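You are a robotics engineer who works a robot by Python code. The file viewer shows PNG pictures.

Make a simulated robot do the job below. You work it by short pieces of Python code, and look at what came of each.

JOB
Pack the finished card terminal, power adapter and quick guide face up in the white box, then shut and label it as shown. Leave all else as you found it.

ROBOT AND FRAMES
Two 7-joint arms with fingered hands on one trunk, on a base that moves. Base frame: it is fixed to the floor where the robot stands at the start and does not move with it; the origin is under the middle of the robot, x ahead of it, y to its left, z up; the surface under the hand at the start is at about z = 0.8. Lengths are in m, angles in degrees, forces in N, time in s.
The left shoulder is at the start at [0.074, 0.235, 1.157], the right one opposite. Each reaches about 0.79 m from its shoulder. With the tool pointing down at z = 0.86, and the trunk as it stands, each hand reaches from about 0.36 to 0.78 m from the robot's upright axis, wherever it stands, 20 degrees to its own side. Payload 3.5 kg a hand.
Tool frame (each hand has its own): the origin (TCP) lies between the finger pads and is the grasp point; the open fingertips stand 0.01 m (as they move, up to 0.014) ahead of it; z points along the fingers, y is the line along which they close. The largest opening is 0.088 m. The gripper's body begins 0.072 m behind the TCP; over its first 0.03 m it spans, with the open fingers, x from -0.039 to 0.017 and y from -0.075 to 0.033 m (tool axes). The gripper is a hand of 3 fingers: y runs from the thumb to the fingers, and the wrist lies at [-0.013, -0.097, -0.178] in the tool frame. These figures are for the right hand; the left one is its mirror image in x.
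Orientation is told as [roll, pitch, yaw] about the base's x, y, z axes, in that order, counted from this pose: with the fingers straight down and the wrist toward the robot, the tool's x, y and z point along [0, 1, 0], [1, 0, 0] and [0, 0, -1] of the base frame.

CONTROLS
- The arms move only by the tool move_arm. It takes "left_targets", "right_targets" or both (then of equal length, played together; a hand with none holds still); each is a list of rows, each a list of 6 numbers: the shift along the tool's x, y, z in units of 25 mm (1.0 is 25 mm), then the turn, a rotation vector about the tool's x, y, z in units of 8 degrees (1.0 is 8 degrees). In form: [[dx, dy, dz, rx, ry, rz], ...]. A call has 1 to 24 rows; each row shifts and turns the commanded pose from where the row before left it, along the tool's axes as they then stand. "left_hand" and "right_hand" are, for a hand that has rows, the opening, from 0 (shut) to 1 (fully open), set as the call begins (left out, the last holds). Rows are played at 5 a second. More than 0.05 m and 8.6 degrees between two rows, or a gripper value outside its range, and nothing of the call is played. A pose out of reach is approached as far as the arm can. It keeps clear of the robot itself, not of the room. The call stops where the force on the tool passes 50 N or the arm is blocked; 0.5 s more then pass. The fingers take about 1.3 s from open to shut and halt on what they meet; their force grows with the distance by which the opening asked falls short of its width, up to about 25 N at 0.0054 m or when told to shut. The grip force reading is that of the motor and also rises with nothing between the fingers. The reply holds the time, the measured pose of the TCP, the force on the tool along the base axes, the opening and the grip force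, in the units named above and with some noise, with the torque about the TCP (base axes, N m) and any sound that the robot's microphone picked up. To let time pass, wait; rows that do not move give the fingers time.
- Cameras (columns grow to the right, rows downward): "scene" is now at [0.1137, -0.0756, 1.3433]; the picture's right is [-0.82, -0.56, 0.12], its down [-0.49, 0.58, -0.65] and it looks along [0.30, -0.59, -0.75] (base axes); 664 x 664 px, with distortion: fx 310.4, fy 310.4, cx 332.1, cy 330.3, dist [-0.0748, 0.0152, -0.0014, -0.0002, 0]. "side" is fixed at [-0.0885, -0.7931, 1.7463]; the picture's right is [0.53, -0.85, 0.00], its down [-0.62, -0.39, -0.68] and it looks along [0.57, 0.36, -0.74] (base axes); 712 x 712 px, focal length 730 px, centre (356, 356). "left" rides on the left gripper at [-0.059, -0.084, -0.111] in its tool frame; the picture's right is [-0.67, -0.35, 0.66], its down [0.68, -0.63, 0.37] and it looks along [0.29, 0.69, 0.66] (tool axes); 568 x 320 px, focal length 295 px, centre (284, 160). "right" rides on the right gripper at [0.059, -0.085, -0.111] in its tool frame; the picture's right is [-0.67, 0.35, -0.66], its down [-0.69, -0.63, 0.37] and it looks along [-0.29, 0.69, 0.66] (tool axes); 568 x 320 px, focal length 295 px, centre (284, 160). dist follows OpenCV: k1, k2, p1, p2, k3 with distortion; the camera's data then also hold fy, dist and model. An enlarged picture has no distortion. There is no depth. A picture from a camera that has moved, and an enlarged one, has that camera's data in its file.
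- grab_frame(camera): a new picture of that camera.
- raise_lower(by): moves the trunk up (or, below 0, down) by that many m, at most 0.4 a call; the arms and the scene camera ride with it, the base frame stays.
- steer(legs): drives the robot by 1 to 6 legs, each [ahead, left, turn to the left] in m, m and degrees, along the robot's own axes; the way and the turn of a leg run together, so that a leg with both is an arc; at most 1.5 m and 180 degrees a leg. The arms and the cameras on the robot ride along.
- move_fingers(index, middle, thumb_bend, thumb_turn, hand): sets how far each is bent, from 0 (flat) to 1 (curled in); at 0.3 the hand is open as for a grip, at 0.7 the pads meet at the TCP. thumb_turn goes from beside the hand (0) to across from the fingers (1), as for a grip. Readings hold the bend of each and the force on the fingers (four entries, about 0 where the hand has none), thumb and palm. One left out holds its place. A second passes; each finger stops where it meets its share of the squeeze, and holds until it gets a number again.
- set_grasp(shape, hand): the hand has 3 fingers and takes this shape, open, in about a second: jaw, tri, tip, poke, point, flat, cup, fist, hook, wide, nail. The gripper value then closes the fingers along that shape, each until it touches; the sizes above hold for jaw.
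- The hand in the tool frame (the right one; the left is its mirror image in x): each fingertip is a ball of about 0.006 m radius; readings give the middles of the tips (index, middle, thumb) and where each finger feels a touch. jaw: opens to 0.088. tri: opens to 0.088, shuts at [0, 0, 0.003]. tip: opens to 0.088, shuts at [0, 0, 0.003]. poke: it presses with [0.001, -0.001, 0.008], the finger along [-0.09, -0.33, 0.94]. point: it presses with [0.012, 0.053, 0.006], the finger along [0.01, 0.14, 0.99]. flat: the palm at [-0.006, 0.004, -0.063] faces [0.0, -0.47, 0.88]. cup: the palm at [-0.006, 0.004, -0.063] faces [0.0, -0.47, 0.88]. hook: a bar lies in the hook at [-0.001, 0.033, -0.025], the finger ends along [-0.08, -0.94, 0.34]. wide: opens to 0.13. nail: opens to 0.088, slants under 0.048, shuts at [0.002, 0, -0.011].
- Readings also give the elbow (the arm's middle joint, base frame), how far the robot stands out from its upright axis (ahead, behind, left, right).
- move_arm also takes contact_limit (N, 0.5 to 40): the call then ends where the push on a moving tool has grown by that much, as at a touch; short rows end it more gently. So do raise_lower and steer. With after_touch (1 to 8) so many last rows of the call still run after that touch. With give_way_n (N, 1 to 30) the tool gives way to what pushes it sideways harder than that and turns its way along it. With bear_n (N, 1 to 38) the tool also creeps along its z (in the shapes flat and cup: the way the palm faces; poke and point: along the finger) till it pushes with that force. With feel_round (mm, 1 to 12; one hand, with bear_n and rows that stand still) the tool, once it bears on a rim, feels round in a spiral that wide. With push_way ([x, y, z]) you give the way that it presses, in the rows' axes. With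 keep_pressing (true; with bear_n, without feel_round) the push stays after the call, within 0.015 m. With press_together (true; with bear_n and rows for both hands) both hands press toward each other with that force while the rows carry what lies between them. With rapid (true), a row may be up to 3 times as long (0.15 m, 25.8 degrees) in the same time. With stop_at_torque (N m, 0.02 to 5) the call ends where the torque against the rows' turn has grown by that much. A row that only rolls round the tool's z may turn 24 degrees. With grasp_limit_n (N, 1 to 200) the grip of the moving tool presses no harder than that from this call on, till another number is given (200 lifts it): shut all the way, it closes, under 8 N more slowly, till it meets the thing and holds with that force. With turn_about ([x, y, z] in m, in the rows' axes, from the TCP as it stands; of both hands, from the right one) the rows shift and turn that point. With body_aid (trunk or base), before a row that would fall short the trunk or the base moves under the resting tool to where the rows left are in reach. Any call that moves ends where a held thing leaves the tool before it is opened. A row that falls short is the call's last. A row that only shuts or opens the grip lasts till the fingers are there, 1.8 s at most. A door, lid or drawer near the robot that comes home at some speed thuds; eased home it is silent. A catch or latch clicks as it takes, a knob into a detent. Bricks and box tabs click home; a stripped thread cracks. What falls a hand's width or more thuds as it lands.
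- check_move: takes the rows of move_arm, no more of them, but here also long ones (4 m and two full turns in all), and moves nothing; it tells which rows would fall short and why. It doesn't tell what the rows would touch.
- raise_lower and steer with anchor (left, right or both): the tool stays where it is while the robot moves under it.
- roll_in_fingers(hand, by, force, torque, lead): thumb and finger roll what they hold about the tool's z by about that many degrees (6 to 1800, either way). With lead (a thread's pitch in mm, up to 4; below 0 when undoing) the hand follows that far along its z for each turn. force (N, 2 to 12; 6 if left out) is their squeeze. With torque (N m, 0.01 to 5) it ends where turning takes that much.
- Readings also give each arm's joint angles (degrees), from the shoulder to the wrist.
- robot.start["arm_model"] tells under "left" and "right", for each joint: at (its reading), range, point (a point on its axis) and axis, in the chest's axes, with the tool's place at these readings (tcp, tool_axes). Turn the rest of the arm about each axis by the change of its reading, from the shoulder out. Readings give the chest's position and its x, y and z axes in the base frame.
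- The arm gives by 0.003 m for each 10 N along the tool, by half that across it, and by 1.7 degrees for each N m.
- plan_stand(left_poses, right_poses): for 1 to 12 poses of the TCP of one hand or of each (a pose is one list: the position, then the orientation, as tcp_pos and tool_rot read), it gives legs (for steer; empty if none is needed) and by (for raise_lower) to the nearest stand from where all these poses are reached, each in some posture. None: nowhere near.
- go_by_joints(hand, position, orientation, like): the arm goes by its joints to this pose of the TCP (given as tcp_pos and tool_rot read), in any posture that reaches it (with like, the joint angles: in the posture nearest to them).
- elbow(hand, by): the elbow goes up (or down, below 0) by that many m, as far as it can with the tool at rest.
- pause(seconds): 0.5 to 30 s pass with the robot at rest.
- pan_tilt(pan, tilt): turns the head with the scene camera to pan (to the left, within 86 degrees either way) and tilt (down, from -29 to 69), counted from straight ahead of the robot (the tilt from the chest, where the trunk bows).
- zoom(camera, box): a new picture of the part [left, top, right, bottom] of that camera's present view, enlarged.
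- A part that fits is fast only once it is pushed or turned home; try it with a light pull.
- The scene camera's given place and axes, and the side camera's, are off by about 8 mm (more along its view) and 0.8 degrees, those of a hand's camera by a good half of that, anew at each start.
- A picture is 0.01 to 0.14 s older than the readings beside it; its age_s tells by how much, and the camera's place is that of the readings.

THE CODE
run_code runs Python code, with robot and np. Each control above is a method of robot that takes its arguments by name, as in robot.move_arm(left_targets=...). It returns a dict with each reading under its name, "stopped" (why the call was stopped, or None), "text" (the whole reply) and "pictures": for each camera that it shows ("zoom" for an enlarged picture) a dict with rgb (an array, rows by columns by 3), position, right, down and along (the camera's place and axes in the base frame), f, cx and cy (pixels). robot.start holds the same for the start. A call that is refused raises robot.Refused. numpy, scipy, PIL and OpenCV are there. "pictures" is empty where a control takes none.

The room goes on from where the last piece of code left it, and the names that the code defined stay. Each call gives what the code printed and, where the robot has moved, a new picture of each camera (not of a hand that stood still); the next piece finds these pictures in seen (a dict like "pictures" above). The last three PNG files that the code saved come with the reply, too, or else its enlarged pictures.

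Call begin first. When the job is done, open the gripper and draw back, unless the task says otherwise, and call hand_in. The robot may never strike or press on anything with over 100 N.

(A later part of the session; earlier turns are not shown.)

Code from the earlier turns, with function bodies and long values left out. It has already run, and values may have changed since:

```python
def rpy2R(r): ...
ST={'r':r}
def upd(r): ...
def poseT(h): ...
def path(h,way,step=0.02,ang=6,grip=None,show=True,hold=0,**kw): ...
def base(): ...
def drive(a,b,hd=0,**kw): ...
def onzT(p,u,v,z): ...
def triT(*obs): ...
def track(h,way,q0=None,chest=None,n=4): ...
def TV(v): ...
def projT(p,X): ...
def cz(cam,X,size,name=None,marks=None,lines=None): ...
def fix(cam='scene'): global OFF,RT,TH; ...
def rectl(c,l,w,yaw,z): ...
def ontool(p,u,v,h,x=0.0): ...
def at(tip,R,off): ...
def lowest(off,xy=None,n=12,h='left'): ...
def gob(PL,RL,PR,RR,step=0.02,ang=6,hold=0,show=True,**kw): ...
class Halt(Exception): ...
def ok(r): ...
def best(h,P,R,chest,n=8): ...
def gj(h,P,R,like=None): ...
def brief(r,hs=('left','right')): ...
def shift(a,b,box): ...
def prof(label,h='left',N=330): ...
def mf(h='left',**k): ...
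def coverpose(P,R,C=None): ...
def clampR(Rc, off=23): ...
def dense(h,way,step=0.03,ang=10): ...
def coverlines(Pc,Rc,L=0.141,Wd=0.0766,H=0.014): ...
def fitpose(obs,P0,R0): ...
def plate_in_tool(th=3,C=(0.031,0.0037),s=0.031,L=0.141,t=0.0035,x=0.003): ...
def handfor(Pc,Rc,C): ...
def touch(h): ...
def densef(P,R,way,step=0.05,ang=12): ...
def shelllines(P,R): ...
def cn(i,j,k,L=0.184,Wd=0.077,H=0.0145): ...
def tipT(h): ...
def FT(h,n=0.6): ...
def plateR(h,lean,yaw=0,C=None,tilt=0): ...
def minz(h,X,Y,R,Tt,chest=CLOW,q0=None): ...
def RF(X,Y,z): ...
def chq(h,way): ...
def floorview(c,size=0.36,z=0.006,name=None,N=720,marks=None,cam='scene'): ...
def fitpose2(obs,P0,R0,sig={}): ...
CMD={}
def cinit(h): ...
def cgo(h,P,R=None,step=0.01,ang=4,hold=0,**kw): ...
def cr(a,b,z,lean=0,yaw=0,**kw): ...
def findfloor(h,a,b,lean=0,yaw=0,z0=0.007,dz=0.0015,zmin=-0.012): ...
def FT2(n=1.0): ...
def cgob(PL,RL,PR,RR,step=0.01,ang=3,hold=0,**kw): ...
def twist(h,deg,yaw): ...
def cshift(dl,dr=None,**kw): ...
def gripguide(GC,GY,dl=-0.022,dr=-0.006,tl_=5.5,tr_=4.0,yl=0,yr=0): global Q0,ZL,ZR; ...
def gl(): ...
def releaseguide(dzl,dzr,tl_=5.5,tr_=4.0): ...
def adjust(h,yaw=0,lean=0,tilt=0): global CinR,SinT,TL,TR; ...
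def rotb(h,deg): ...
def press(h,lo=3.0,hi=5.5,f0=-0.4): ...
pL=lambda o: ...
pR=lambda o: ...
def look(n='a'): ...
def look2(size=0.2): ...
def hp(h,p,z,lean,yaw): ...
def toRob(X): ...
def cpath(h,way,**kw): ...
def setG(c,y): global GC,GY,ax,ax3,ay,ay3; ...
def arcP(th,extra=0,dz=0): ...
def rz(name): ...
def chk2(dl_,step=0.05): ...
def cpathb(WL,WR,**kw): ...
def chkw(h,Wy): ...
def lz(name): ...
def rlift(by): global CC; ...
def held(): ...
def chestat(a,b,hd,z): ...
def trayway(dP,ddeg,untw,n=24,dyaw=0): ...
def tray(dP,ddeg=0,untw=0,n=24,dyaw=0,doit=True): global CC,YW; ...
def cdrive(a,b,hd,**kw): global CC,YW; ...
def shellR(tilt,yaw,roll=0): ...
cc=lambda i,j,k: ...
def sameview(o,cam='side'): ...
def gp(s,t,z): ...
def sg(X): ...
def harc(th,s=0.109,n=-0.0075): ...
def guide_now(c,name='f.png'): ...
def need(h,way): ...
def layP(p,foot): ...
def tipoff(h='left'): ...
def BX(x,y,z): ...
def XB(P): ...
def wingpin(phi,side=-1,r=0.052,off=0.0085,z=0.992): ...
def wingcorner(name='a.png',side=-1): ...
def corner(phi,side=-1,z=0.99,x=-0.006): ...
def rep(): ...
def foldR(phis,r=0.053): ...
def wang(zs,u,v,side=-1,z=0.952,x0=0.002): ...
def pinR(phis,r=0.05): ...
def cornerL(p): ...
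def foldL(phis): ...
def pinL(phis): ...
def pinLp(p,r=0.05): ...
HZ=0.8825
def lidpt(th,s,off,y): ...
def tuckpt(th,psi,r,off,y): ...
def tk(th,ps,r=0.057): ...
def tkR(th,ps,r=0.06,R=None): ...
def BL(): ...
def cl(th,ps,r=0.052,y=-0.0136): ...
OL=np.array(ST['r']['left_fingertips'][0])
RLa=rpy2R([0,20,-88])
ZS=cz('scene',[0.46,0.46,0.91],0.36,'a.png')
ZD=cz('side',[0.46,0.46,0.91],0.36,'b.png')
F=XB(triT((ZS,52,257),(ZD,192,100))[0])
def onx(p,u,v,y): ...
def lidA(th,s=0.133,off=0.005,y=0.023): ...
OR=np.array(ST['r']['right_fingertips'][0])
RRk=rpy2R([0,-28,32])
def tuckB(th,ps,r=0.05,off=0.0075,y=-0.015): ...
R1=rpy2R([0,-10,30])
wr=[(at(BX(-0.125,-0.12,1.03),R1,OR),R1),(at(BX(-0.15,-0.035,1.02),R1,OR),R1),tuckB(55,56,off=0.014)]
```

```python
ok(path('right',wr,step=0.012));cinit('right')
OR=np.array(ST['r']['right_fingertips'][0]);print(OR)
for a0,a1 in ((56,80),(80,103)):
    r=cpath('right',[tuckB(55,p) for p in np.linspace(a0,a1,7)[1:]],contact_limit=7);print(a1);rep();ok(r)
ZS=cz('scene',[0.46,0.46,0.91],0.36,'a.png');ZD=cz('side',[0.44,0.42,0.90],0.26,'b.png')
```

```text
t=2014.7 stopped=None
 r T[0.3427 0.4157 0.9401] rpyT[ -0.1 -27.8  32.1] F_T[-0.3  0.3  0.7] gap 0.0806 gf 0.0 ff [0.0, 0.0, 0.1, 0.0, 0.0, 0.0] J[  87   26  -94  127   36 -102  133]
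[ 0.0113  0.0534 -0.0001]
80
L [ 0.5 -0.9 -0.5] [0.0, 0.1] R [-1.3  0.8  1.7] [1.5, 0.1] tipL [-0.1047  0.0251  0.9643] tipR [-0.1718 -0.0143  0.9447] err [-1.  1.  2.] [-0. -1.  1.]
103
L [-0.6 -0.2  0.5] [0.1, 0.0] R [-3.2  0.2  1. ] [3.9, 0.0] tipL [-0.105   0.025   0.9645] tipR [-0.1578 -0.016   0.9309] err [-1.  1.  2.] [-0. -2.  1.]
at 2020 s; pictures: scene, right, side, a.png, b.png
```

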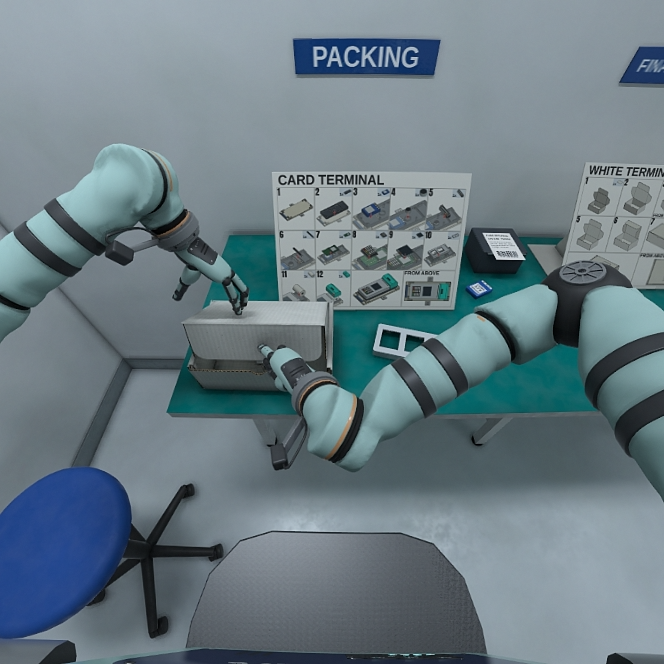

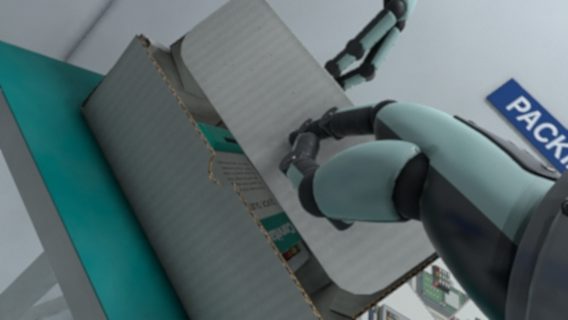

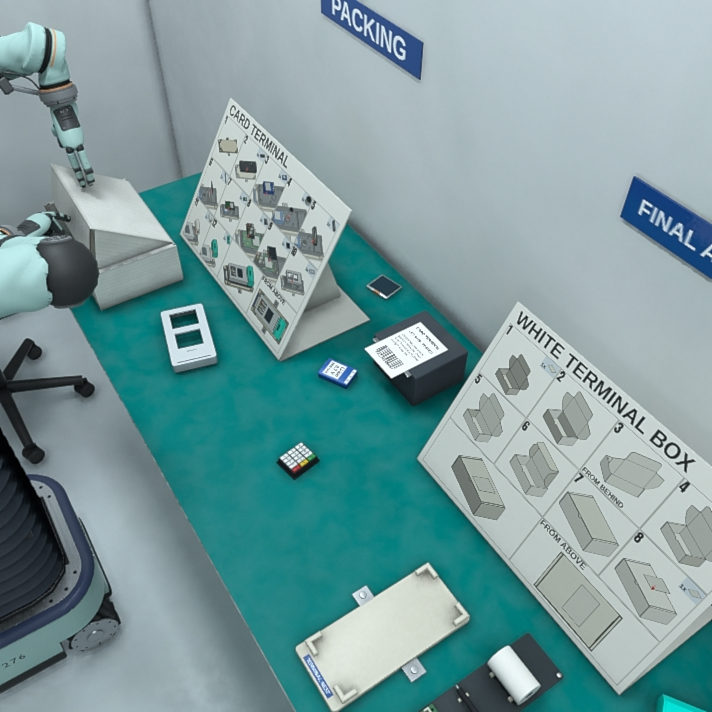

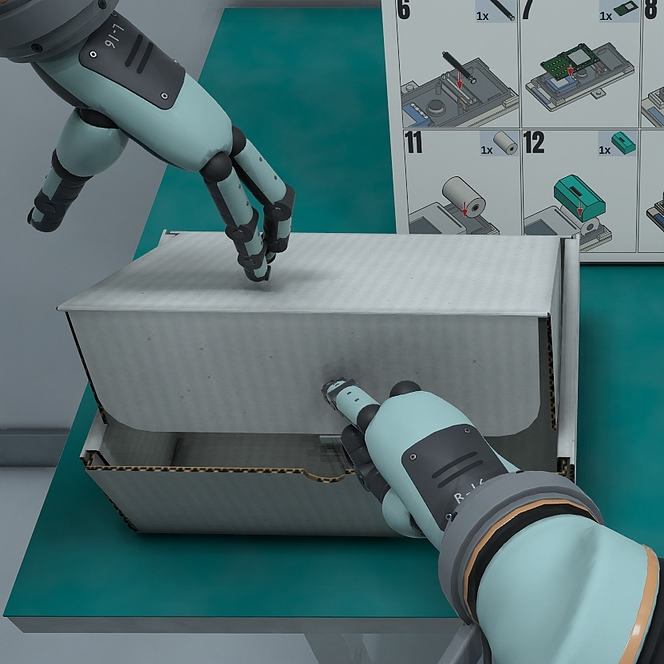

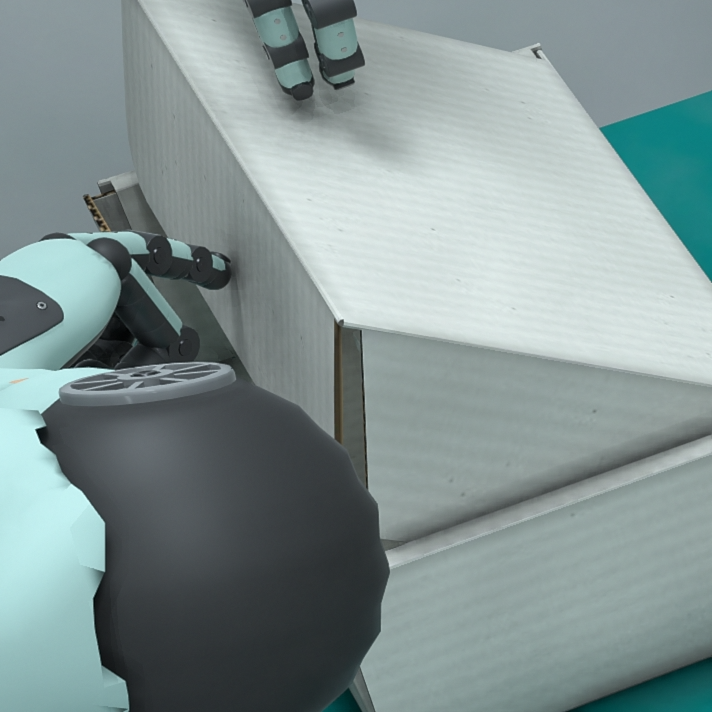

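```python
F=XB(triT((ZS,552,316),(ZD,342,322))[0]);th=np.degrees(np.arctan2(0.001-F[0],F[2]-HZ));print(F,th,np.hypot(0.001-F[0],F[2]-HZ))
for ps in (95,100,105,110,115):
    X=tuckpt(th,ps,0.077,0.0015,0.03);p=XB(X);print(ps,projT(ZS,X),p,'R',np.hypot(p[0]-0.001,p[2]-HZ))
print('front wall',XB(onzT(ZS,280,470,0.8825)))
```

```text
[-0.1353 -0.1223  0.97  ] 57.285218873976426 0.16198350699232567
95 [253.5016 449.3876] [-0.1708  0.03    0.9015] R 0.17280597777212958
100 [257.3593 442.5883] [-0.1647  0.03    0.8985] R 0.16650905868370255
105 [260.9798 434.9952] [-0.1585  0.03    0.8961] R 0.1600549690740423
110 [264.3492 426.6783] [-0.152   0.03    0.8942] R 0.15347614188020478
115 [267.4557 417.7065] [-0.1454  0.03    0.8929] R 0.1468092768475029
front wall [-0.1713  0.0206  0.8825]
at 2020 s; pictures: none, as the robot has not moved
```

```python
ok(cpath('left',[lidA(57),lidA(58)],contact_limit=3))
ss=np.linspace(0,1,7)[1:]
r=cpathb([lidA(58+10*s) for s in ss],[tuckB(55+12*s,103-1*s,r=0.05-0.006*s) for s in ss],contact_limit=4);rep();ok(r)
ZS=cz('scene',[0.46,0.46,0.89],0.36,'a.png');ZD=cz('side',[0.44,0.42,0.90],0.3,'b.png')
```

```text
L [0.7 0.6 0.9] [1.1, 0.0] R [-3.6 -1.  -0.6] [3.6, 0.1] tipL [-0.1211  0.0212  0.9391] tipR [-0.1628 -0.0164  0.9032] err [-0. -1.  3.] [ 1. -1.  0.]
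at 2025 s; pictures: scene, right, left, side, a.png, b.png
```

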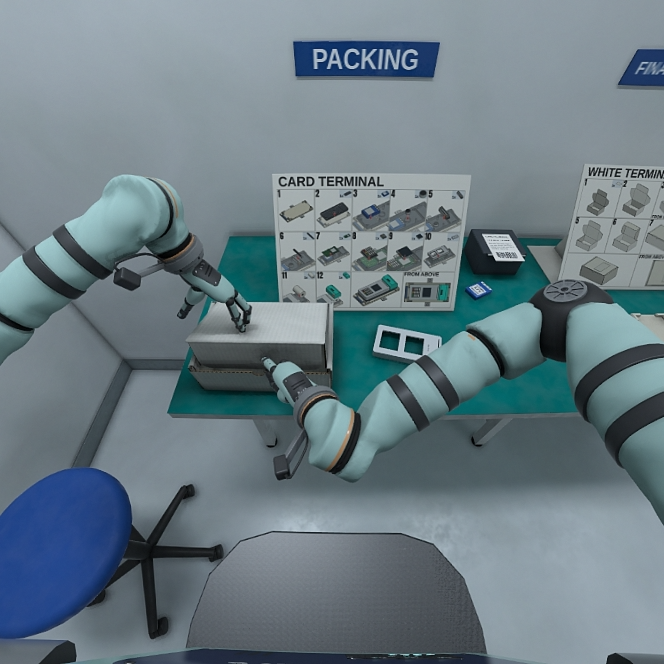

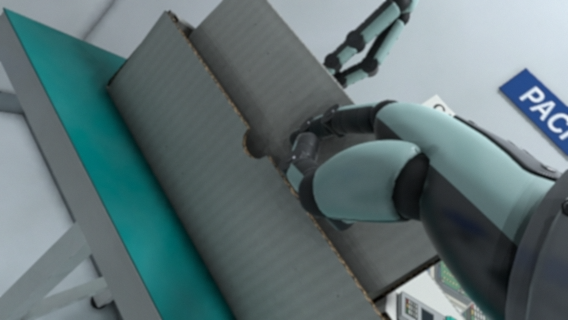

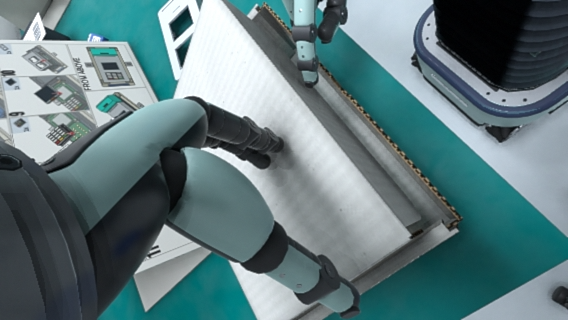

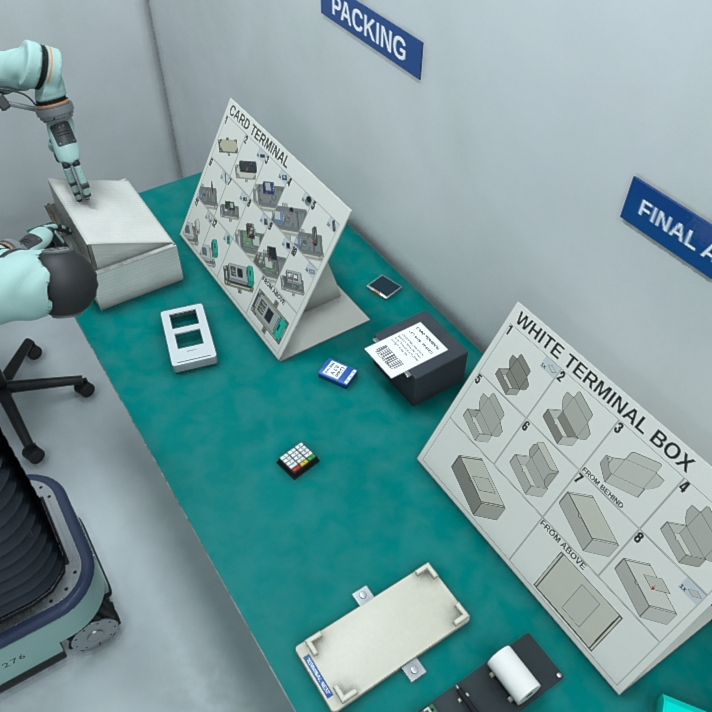

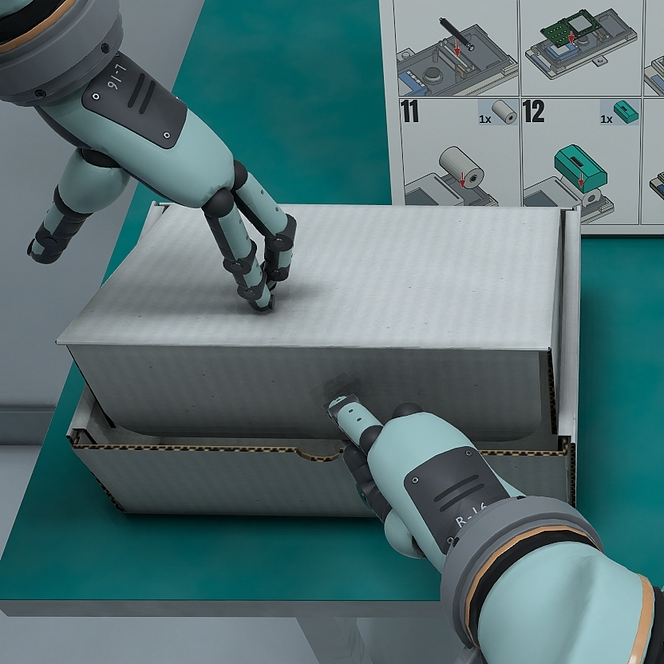

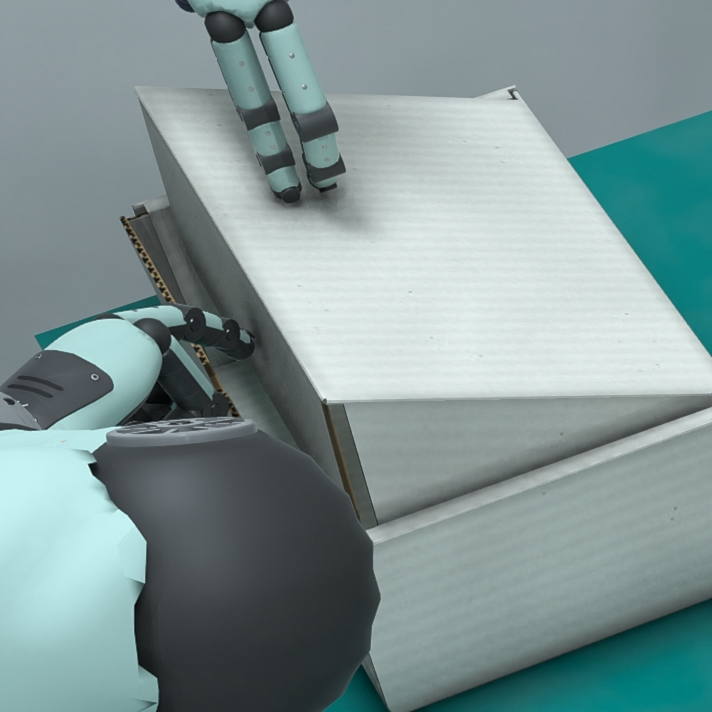

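```python
P,R=CMD['right']
ok(cgo('right',P+np.array([-0.015,0,0.006]),R,step=0.003))
ok(cgo('right',P+np.array([-0.03,-0.01,0.03]),R,step=0.008));rep()
ZS=cz('scene',[0.46,0.46,0.89],0.36,'a.png')
for a0,a1 in ((68,76),(76,84)):
    r=cpath('left',[lidA(t) for t in np.linspace(a0,a1,5)[1:]],contact_limit=6);print(a1);rep();ok(r)
ZS=cz('scene',[0.46,0.46,0.89],0.36,'b.png');ZD=cz('side',[0.44,0.42,0.90],0.3,'c.png')
```

```text
L [0.7 0.9 0.3] [0.6, 0.1] R [-0.1  0.7  0.3] [0.0, 0.1] tipL [-0.1197  0.0263  0.939 ] tipR [-0.1904 -0.028   0.9354] err [ 0. -1.  2.] [ 1. -3.  2.]
76
L [ 0.1 -0.7  1.7] [1.8, 0.1] R [0.  0.4 0.4] [0.0, 0.0] tipL [-0.127   0.0234  0.92  ] tipR [-0.1905 -0.0284  0.9354] err [-1.  1.  1.] [ 1. -3.  2.]
84
L [-0.4 -1.6  1.8] [0.0, 1.8] R [ 0.1 -0.3  0.1] [0.0, 0.1] tipL [-0.1302  0.0235  0.9035] tipR [-0.1913 -0.0284  0.9353] err [-0. -0.  2.] [ 0. -3.  2.]
at 2032 s; pictures: scene, right, left, side, a.png, b.png, c.png
```

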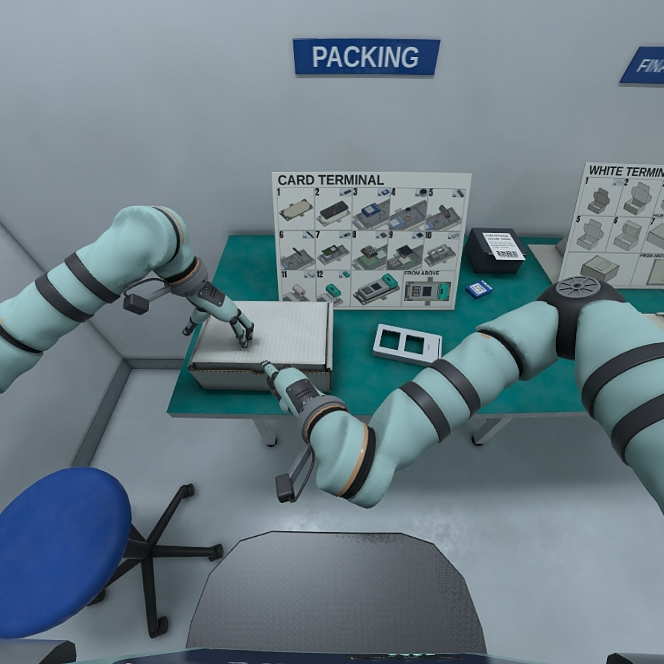

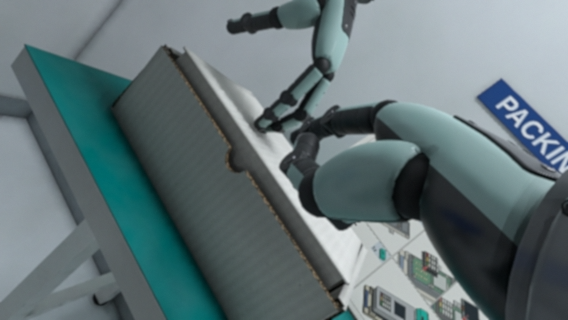

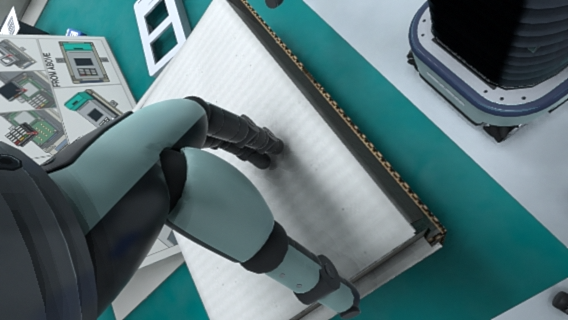

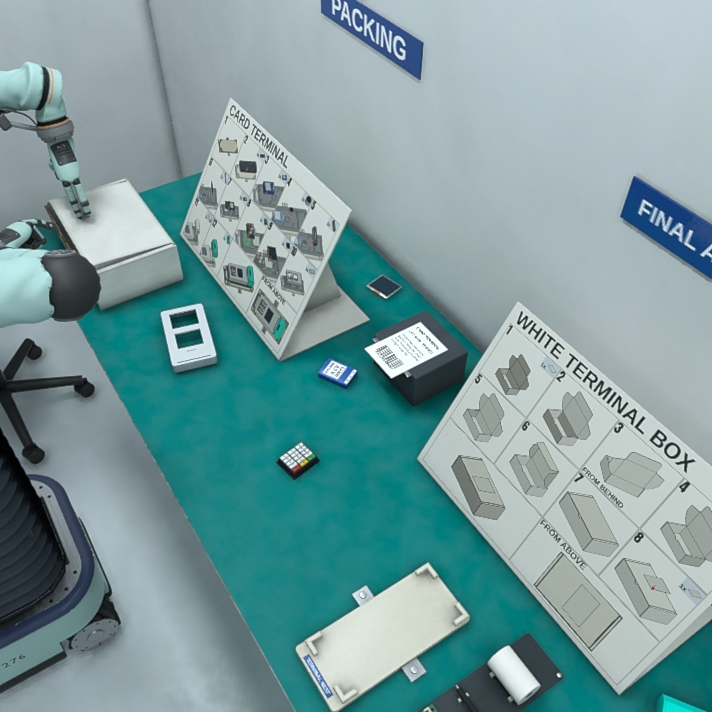

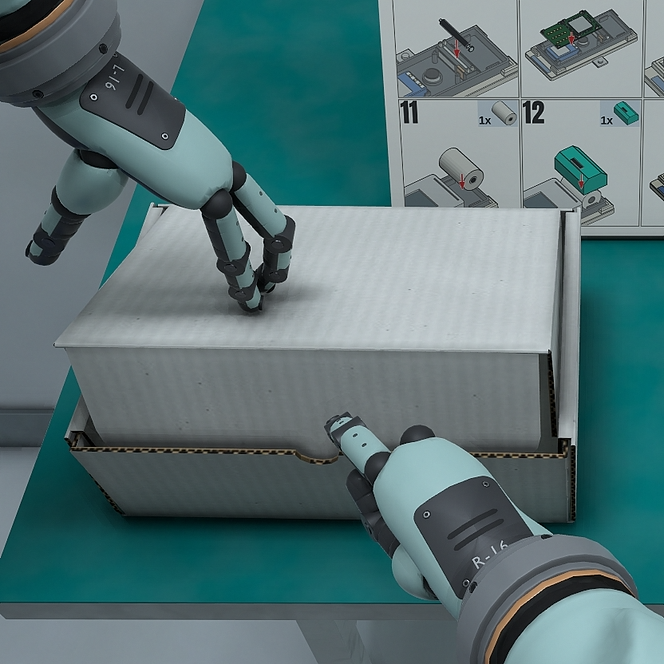

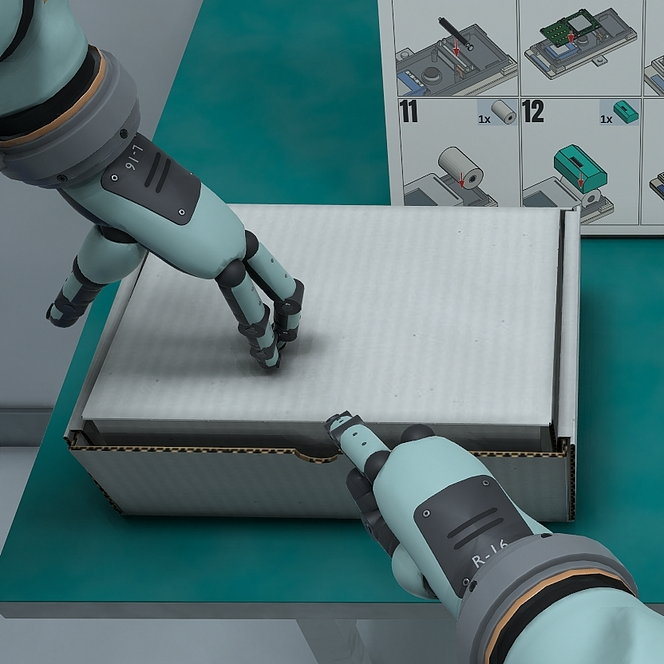

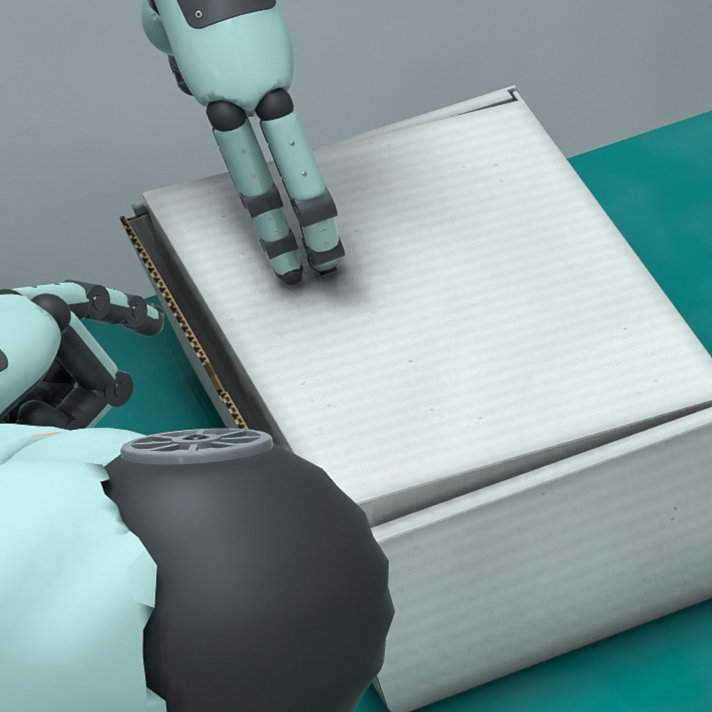

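```python
for t in (87,89,90.5,92):
    r=cpath('left',[lidA(t-1),lidA(t)],contact_limit=5);print(t,r['stopped'],[l for l in r['text'].split('\n') if 'heard' in l or 'sound' in l]);rep()
    if r['stopped'] or sum(ST['r']['left_finger forces'][:2])>5: break
ZS=cz('scene',[0.46,0.46,0.89],0.36,'b.png');ZD=cz('side',[0.44,0.42,0.90],0.3,'c.png')
```

```text
87 None []
L [ 0.8 -0.5  1.4] [0.1, 1.5] R [-0.1  1.1  0.1] [0.0, 0.0] tipL [-0.1304  0.0237  0.8969] tipR [-0.1913 -0.0283  0.9353] err [ 1. -0.  2.] [ 1. -3.  2.]
89 None []
L [-0.6  0.3  2.2] [0.0, 2.0] R [-0.5  0.1 -1.1] [0.0, 0.0] tipL [-0.1323  0.0226  0.8907] tipR [-0.1915 -0.0283  0.9353] err [-1. -1.  1.] [ 0. -3.  2.]
90.5 stopped in row 2 (left hand): the force on the tool changed by as much as was asked; the commanded pose now lies on the row's line, as far along as the tool got []
L [ 0.3 -0.1  4.1] [0.0, 4.3] R [-0.5 -0.5 -0.8] [0.0, 0.0] tipL [-0.132   0.0224  0.8908] tipR [-0.1915 -0.0284  0.9353] err [-0. -0.  0.] [ 0. -3.  2.]
at 2037 s; pictures: scene, left, side, b.png, c.png
```

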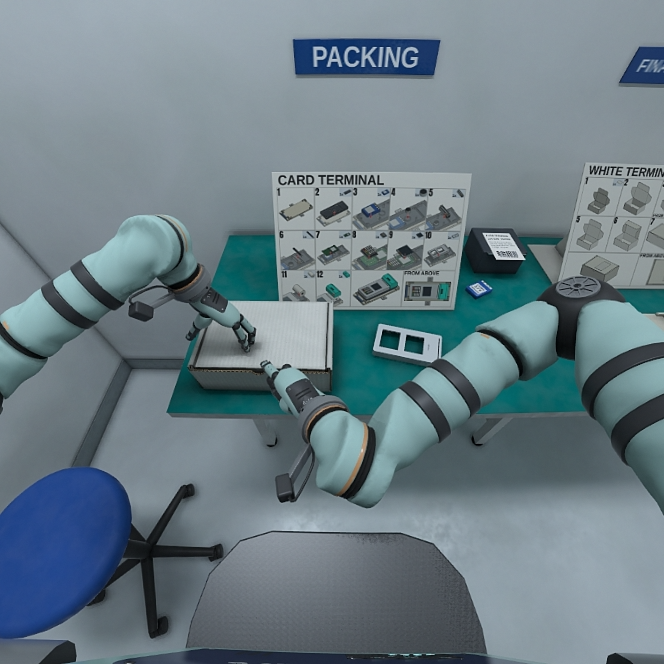

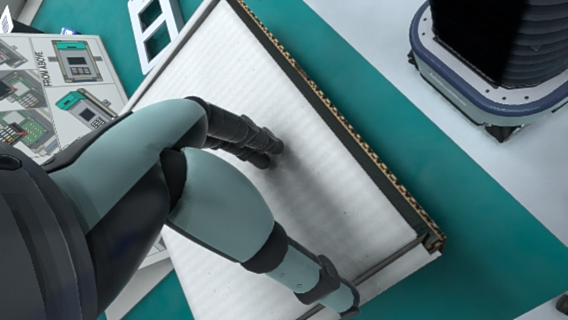

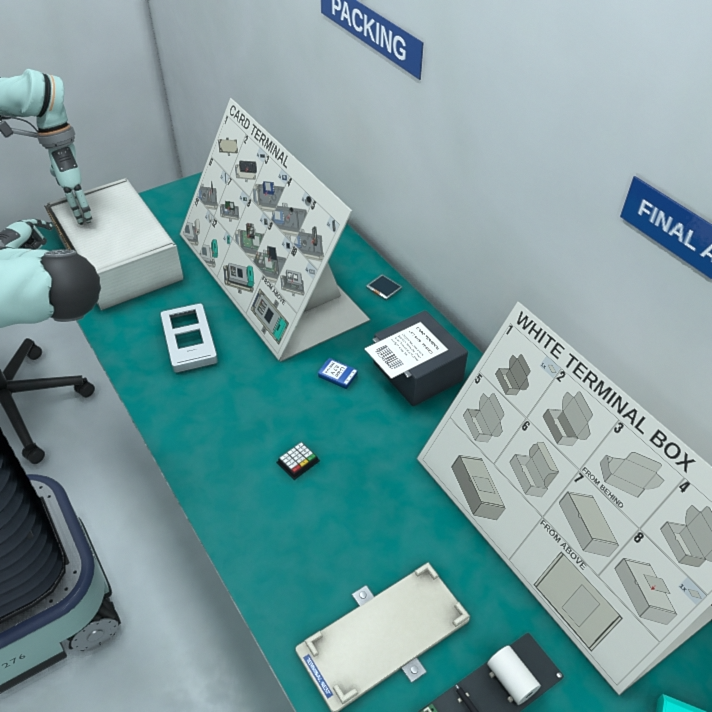

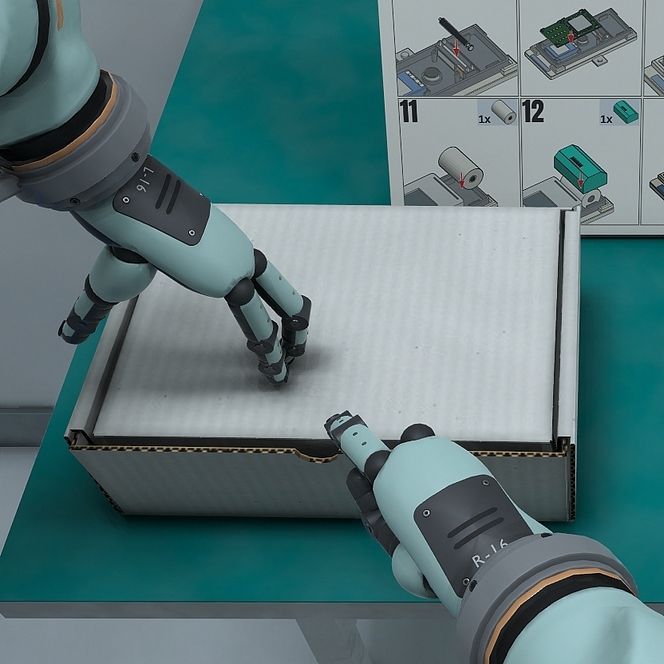

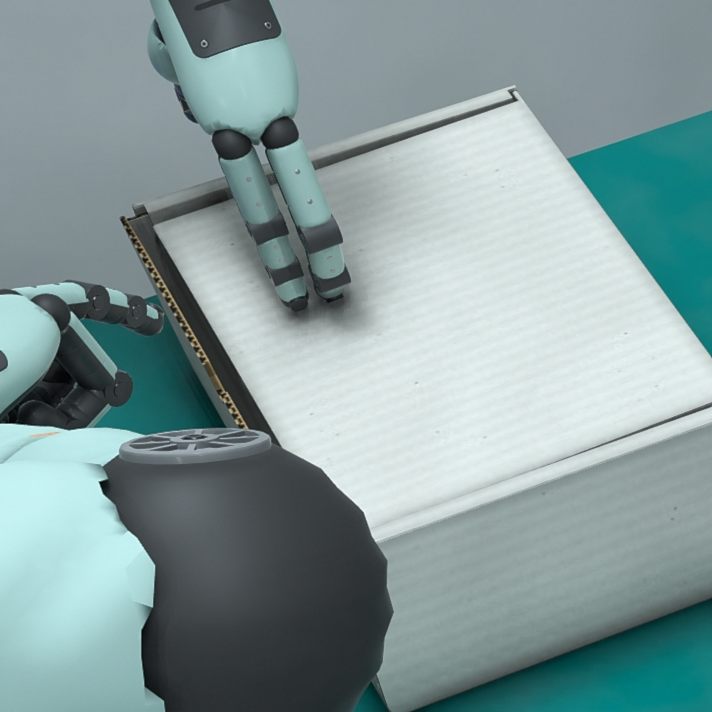

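```python
def fw(x,z=0.872,y=-0.03): return (at(BX(x,y,z),RRk,OR),RRk)
need('right',[fw(-0.195,0.90),fw(-0.19),fw(-0.165)])
ok(cgo('right',*fw(-0.195,0.90),step=0.01));ok(cgo('right',*fw(-0.187),step=0.006,contact_limit=2))
for x in (-0.180,-0.177,-0.174,-0.171,-0.168):
    r=cgo('right',*fw(x),step=0.0015,contact_limit=4);print(x,r['stopped']);rep()
    if r['stopped'] or ST['r']['right_finger forces'][0]>4.5: break
ZS=cz('scene',[0.46,0.46,0.89],0.36,'b.png',lines=BL());ZL=cz('left',BX(-0.165,0.05,0.88),0.12,'c.png')
```

```text
-0.18 None
L [0.8 0.2 3.1] [0.0, 2.6] R [-1.6 -0.1  0.5] [1.6, 0.1] tipL [-0.1312  0.0235  0.891 ] tipR [-0.1812 -0.0335  0.8746] err [1. 1. 0.] [-0. -3.  2.]
-0.177 None
L [1.7 0.2 1.8] [0.1, 2.3] R [-3.2 -0.6  0.5] [4.2, 0.0] tipL [-0.1312  0.0239  0.8908] tipR [-0.1786 -0.0316  0.8729] err [1. 1. 0.] [-0. -2.  2.]
-0.174 None
L [ 0.2 -0.   3.7] [0.0, 4.1] R [-4.5  0.1 -0.3] [4.4, 0.0] tipL [-0.1312  0.0227  0.8921] tipR [-0.1751 -0.0325  0.8733] err [1. 0. 1.] [-0. -3.  2.]
-0.171 None
L [0.9 0.4 3.2] [0.0, 3.3] R [-5.3 -1.1 -1.1] [5.6, 0.0] tipL [-0.1316  0.0225  0.8912] tipR [-0.1738 -0.0312  0.8721] err [ 0. -0.  0.] [-2. -2.  1.]
at 2047 s; pictures: scene, right, side, b.png, c.png
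```

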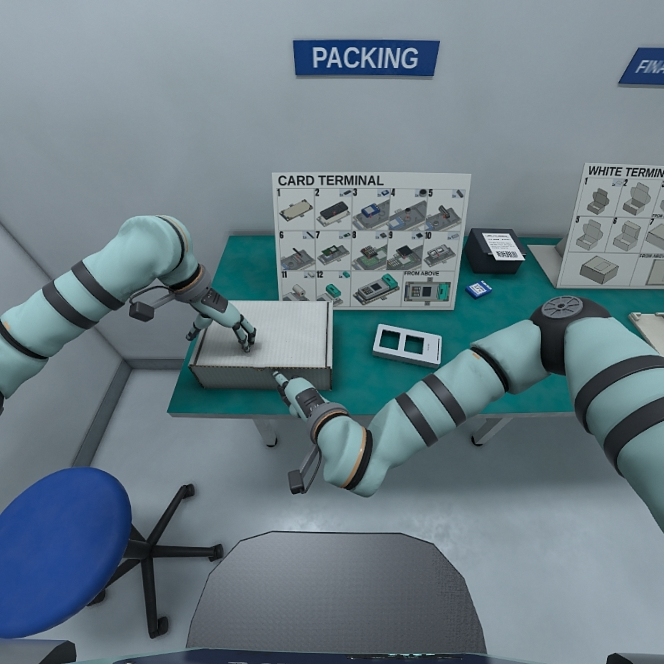

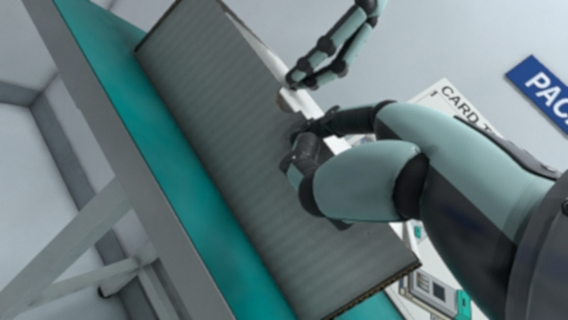

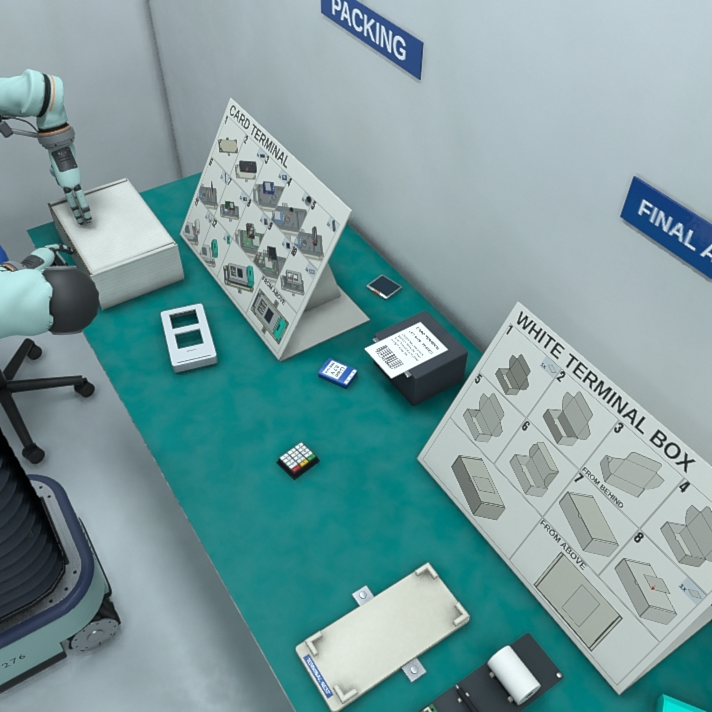

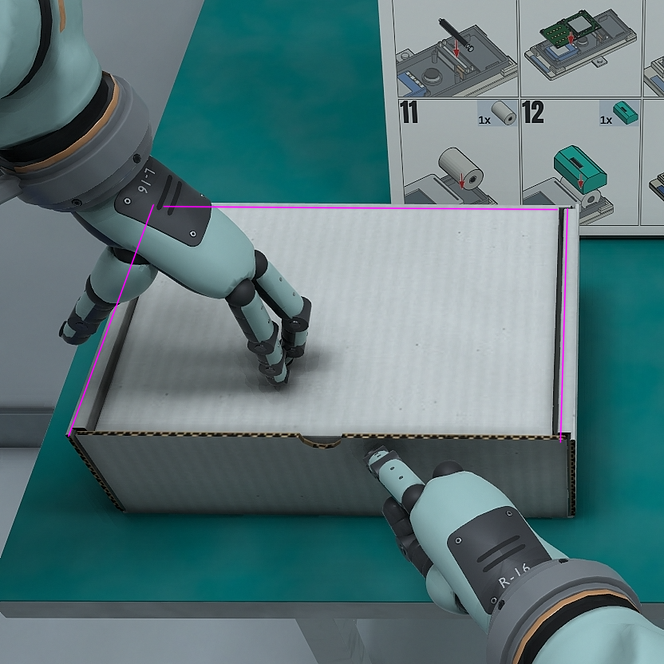

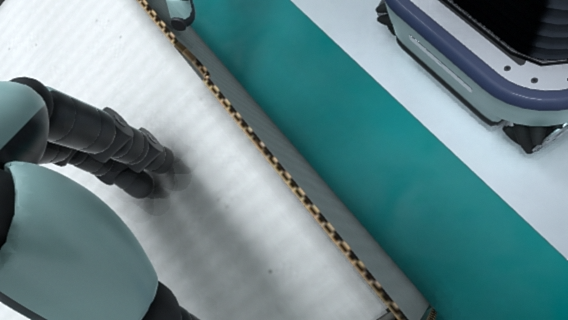

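```python
upd(robot.pause(seconds=3))
ok(cgo('right',*fw(-0.19),step=0.003))
ok(cgo('right',*fw(-0.20,0.94),step=0.01))
ZS=cz('scene',[0.46,0.46,0.89],0.36,'a.png')
P,R=poseT('left');cinit('left')
ok(cgo('left',P+np.array([0,0,0.02]),R,step=0.002));rep()
ok(cgo('left',P+np.array([0,0.02,0.08]),R,step=0.01))
upd(robot.pause(seconds=2))
ZS=cz('scene',[0.46,0.46,0.89],0.36,'b.png');ZD=cz('side',[0.47,0.44,0.88],0.3,'c.png')
```

```text
L [-0.2  0.4  0. ] [0.1, 0.0] R [-0.3 -0.  -0.1] [0.0, 0.0] tipL [-0.1325  0.0235  0.9101] tipR [-0.1979 -0.0327  0.9414] err [-1.  1. -1.] [ 2. -1.  2.]
at 2061 s; pictures: scene, right, left, side, a.png, b.png, c.png
```

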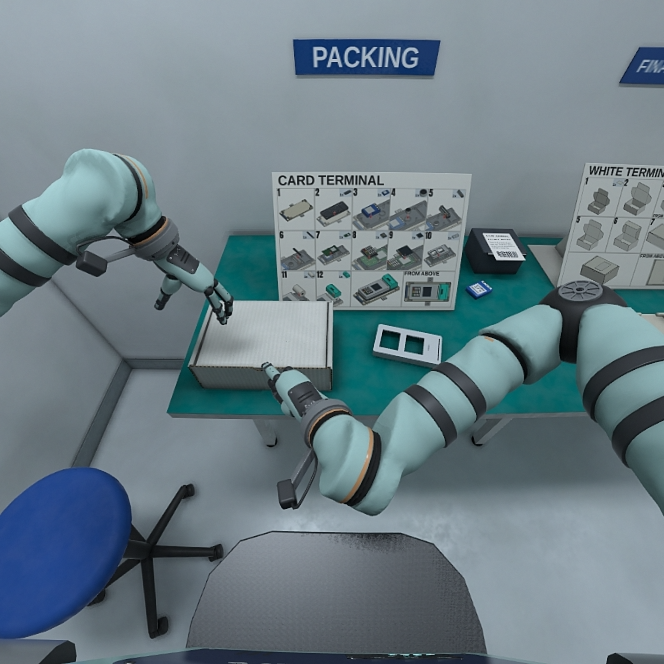

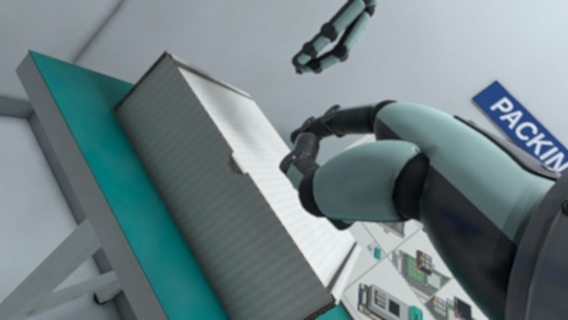

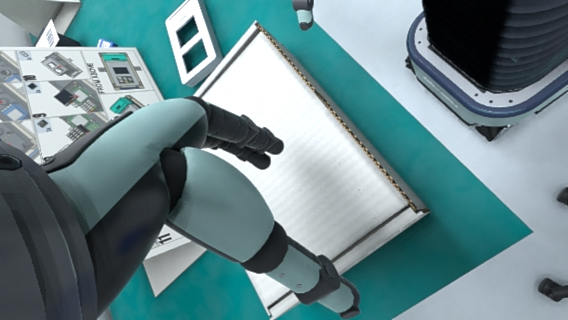

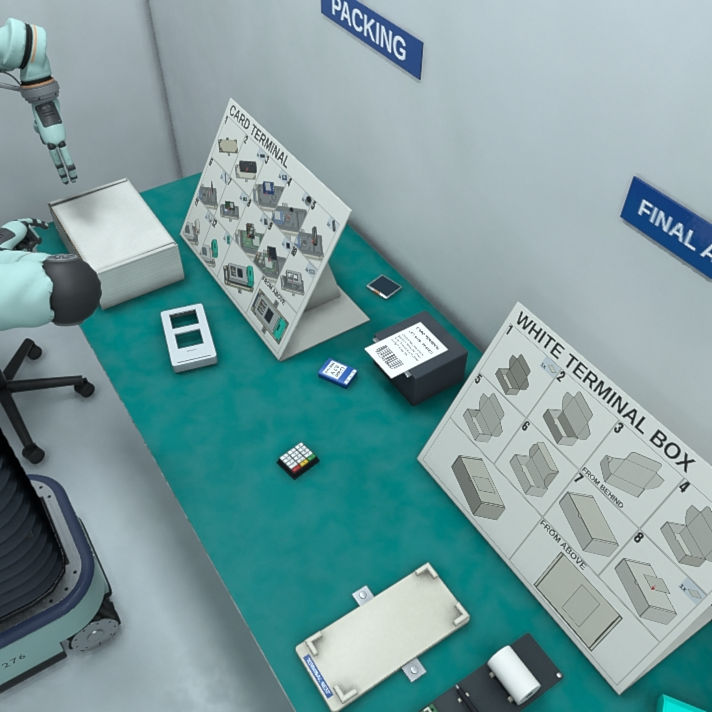

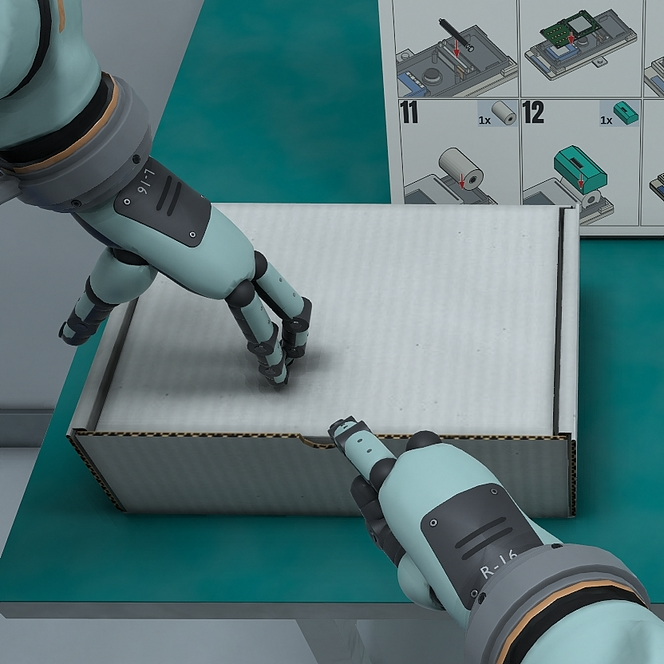

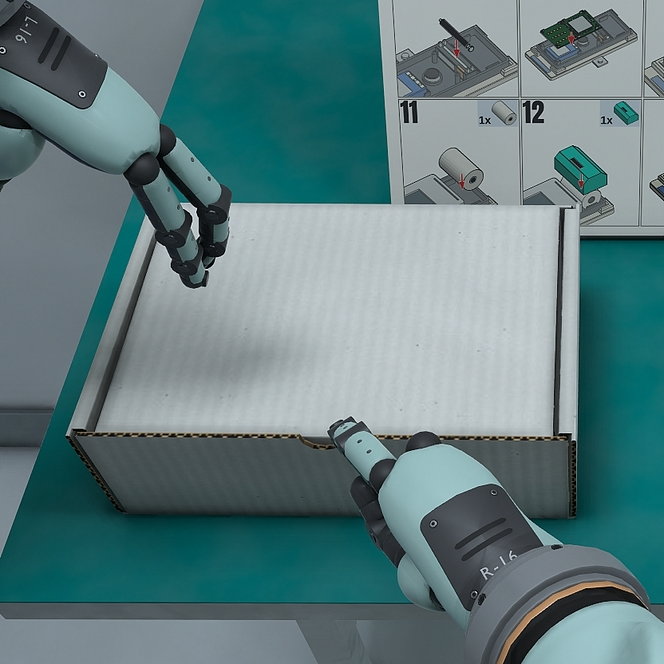

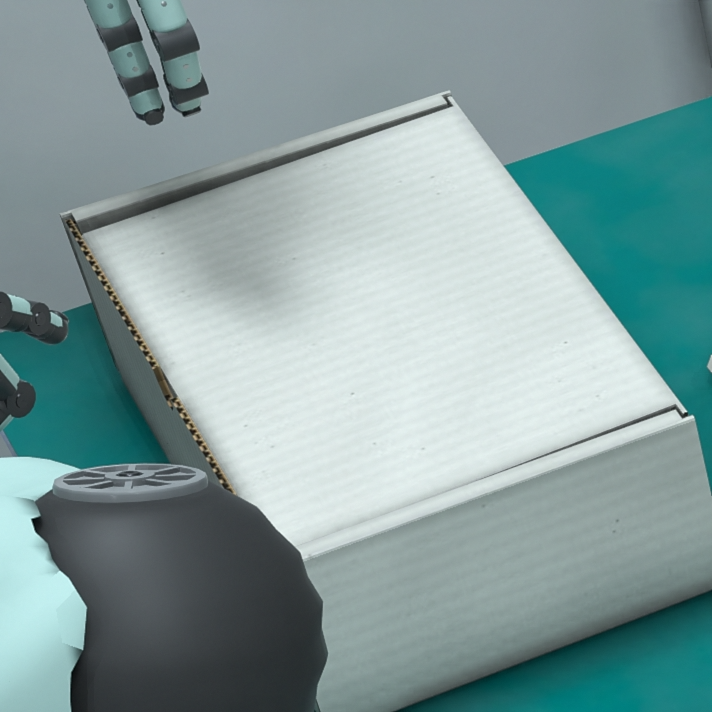

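```python
wr=[(at(BX(-0.15,-0.035,1.02),R1,OR),R1),(at(BX(-0.11,-0.14,1.03),R1,OR),R1),(np.array([0.44,0.10,1.03]),rpy2R([0,-10,20]))]
need('right',wr);ok(path('right',wr,step=0.02))
wl=[(np.array([0.42,0.62,1.06]),rpy2R([0,0,-30]))]
need('left',wl);ok(path('left',wl,step=0.02))
floorview([0.48,0.465],0.32,0.8835,'a.png',800)
r=drive(0.02,0.0,0);fix();print(base())
ZS=cz('scene',[0.78,-0.11,0.86],0.22,'b.png');ZD=cz('side',[0.78,-0.11,0.86],0.22,'c.png')
```

```text
t=2065.8 stopped=None
 r T[0.4397 0.0981 1.0291] rpyT[-0.1 -9.9 20.2] F_T[-0.  -0.4  0.5] gap 0.0806 gf 0.0 ff [0.1, 0.0, 0.0, 0.0, 0.0, 0.0] J[ 84  90 -76 131  73 -54  72]
t=2068.6 stopped=None
 l T[0.4215 0.6204 1.0594] rpyT[  0.   -0.1 -29.9] F_T[0.1 0.9 0.1] gap 0.0861 gf 0.0 ff [0.0, 0.0, 0.1, 0.0, 0.0, 0.0] J[ 41  87 -17 119 112 -79  36]
base (array([0.0212, 0.0018]), np.float64(-0.575848674301529)) [0.533, 0.264, 0.596, 0.571]
t=2070.9 stopped=None
 l T[0.4826 0.2983 1.0573] rpyT[  0.   -0.1 -30.5] F_T[-0.2  0.4 -1.1] gap 0.0861 gf 0.0 ff [0.1, 0.0, 0.0, 0.1, 0.1, 0.0] J[ 41  87 -17 119 112 -79  36]
 r T[ 0.4953 -0.2228  1.0323] rpyT[-0.2 -9.9 19.7] F_T[ 0.6 -0.5 -0.3] gap 0.0806 gf 0.0 ff [0.0, 0.0, 0.0, 0.1, 0.0, 0.1] J[ 88  91 -79 131  73 -54  72]
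world->odo shift [-0.0015  0.0026 -0.    ] turn 0.04 n [341, 751] rms 0.18
(array([ 0.0226, -0.0008]), np.float64(-0.6120253319788453))
at 2071 s; pictures: scene, right, left, side, a.png, b.png, c.png
```

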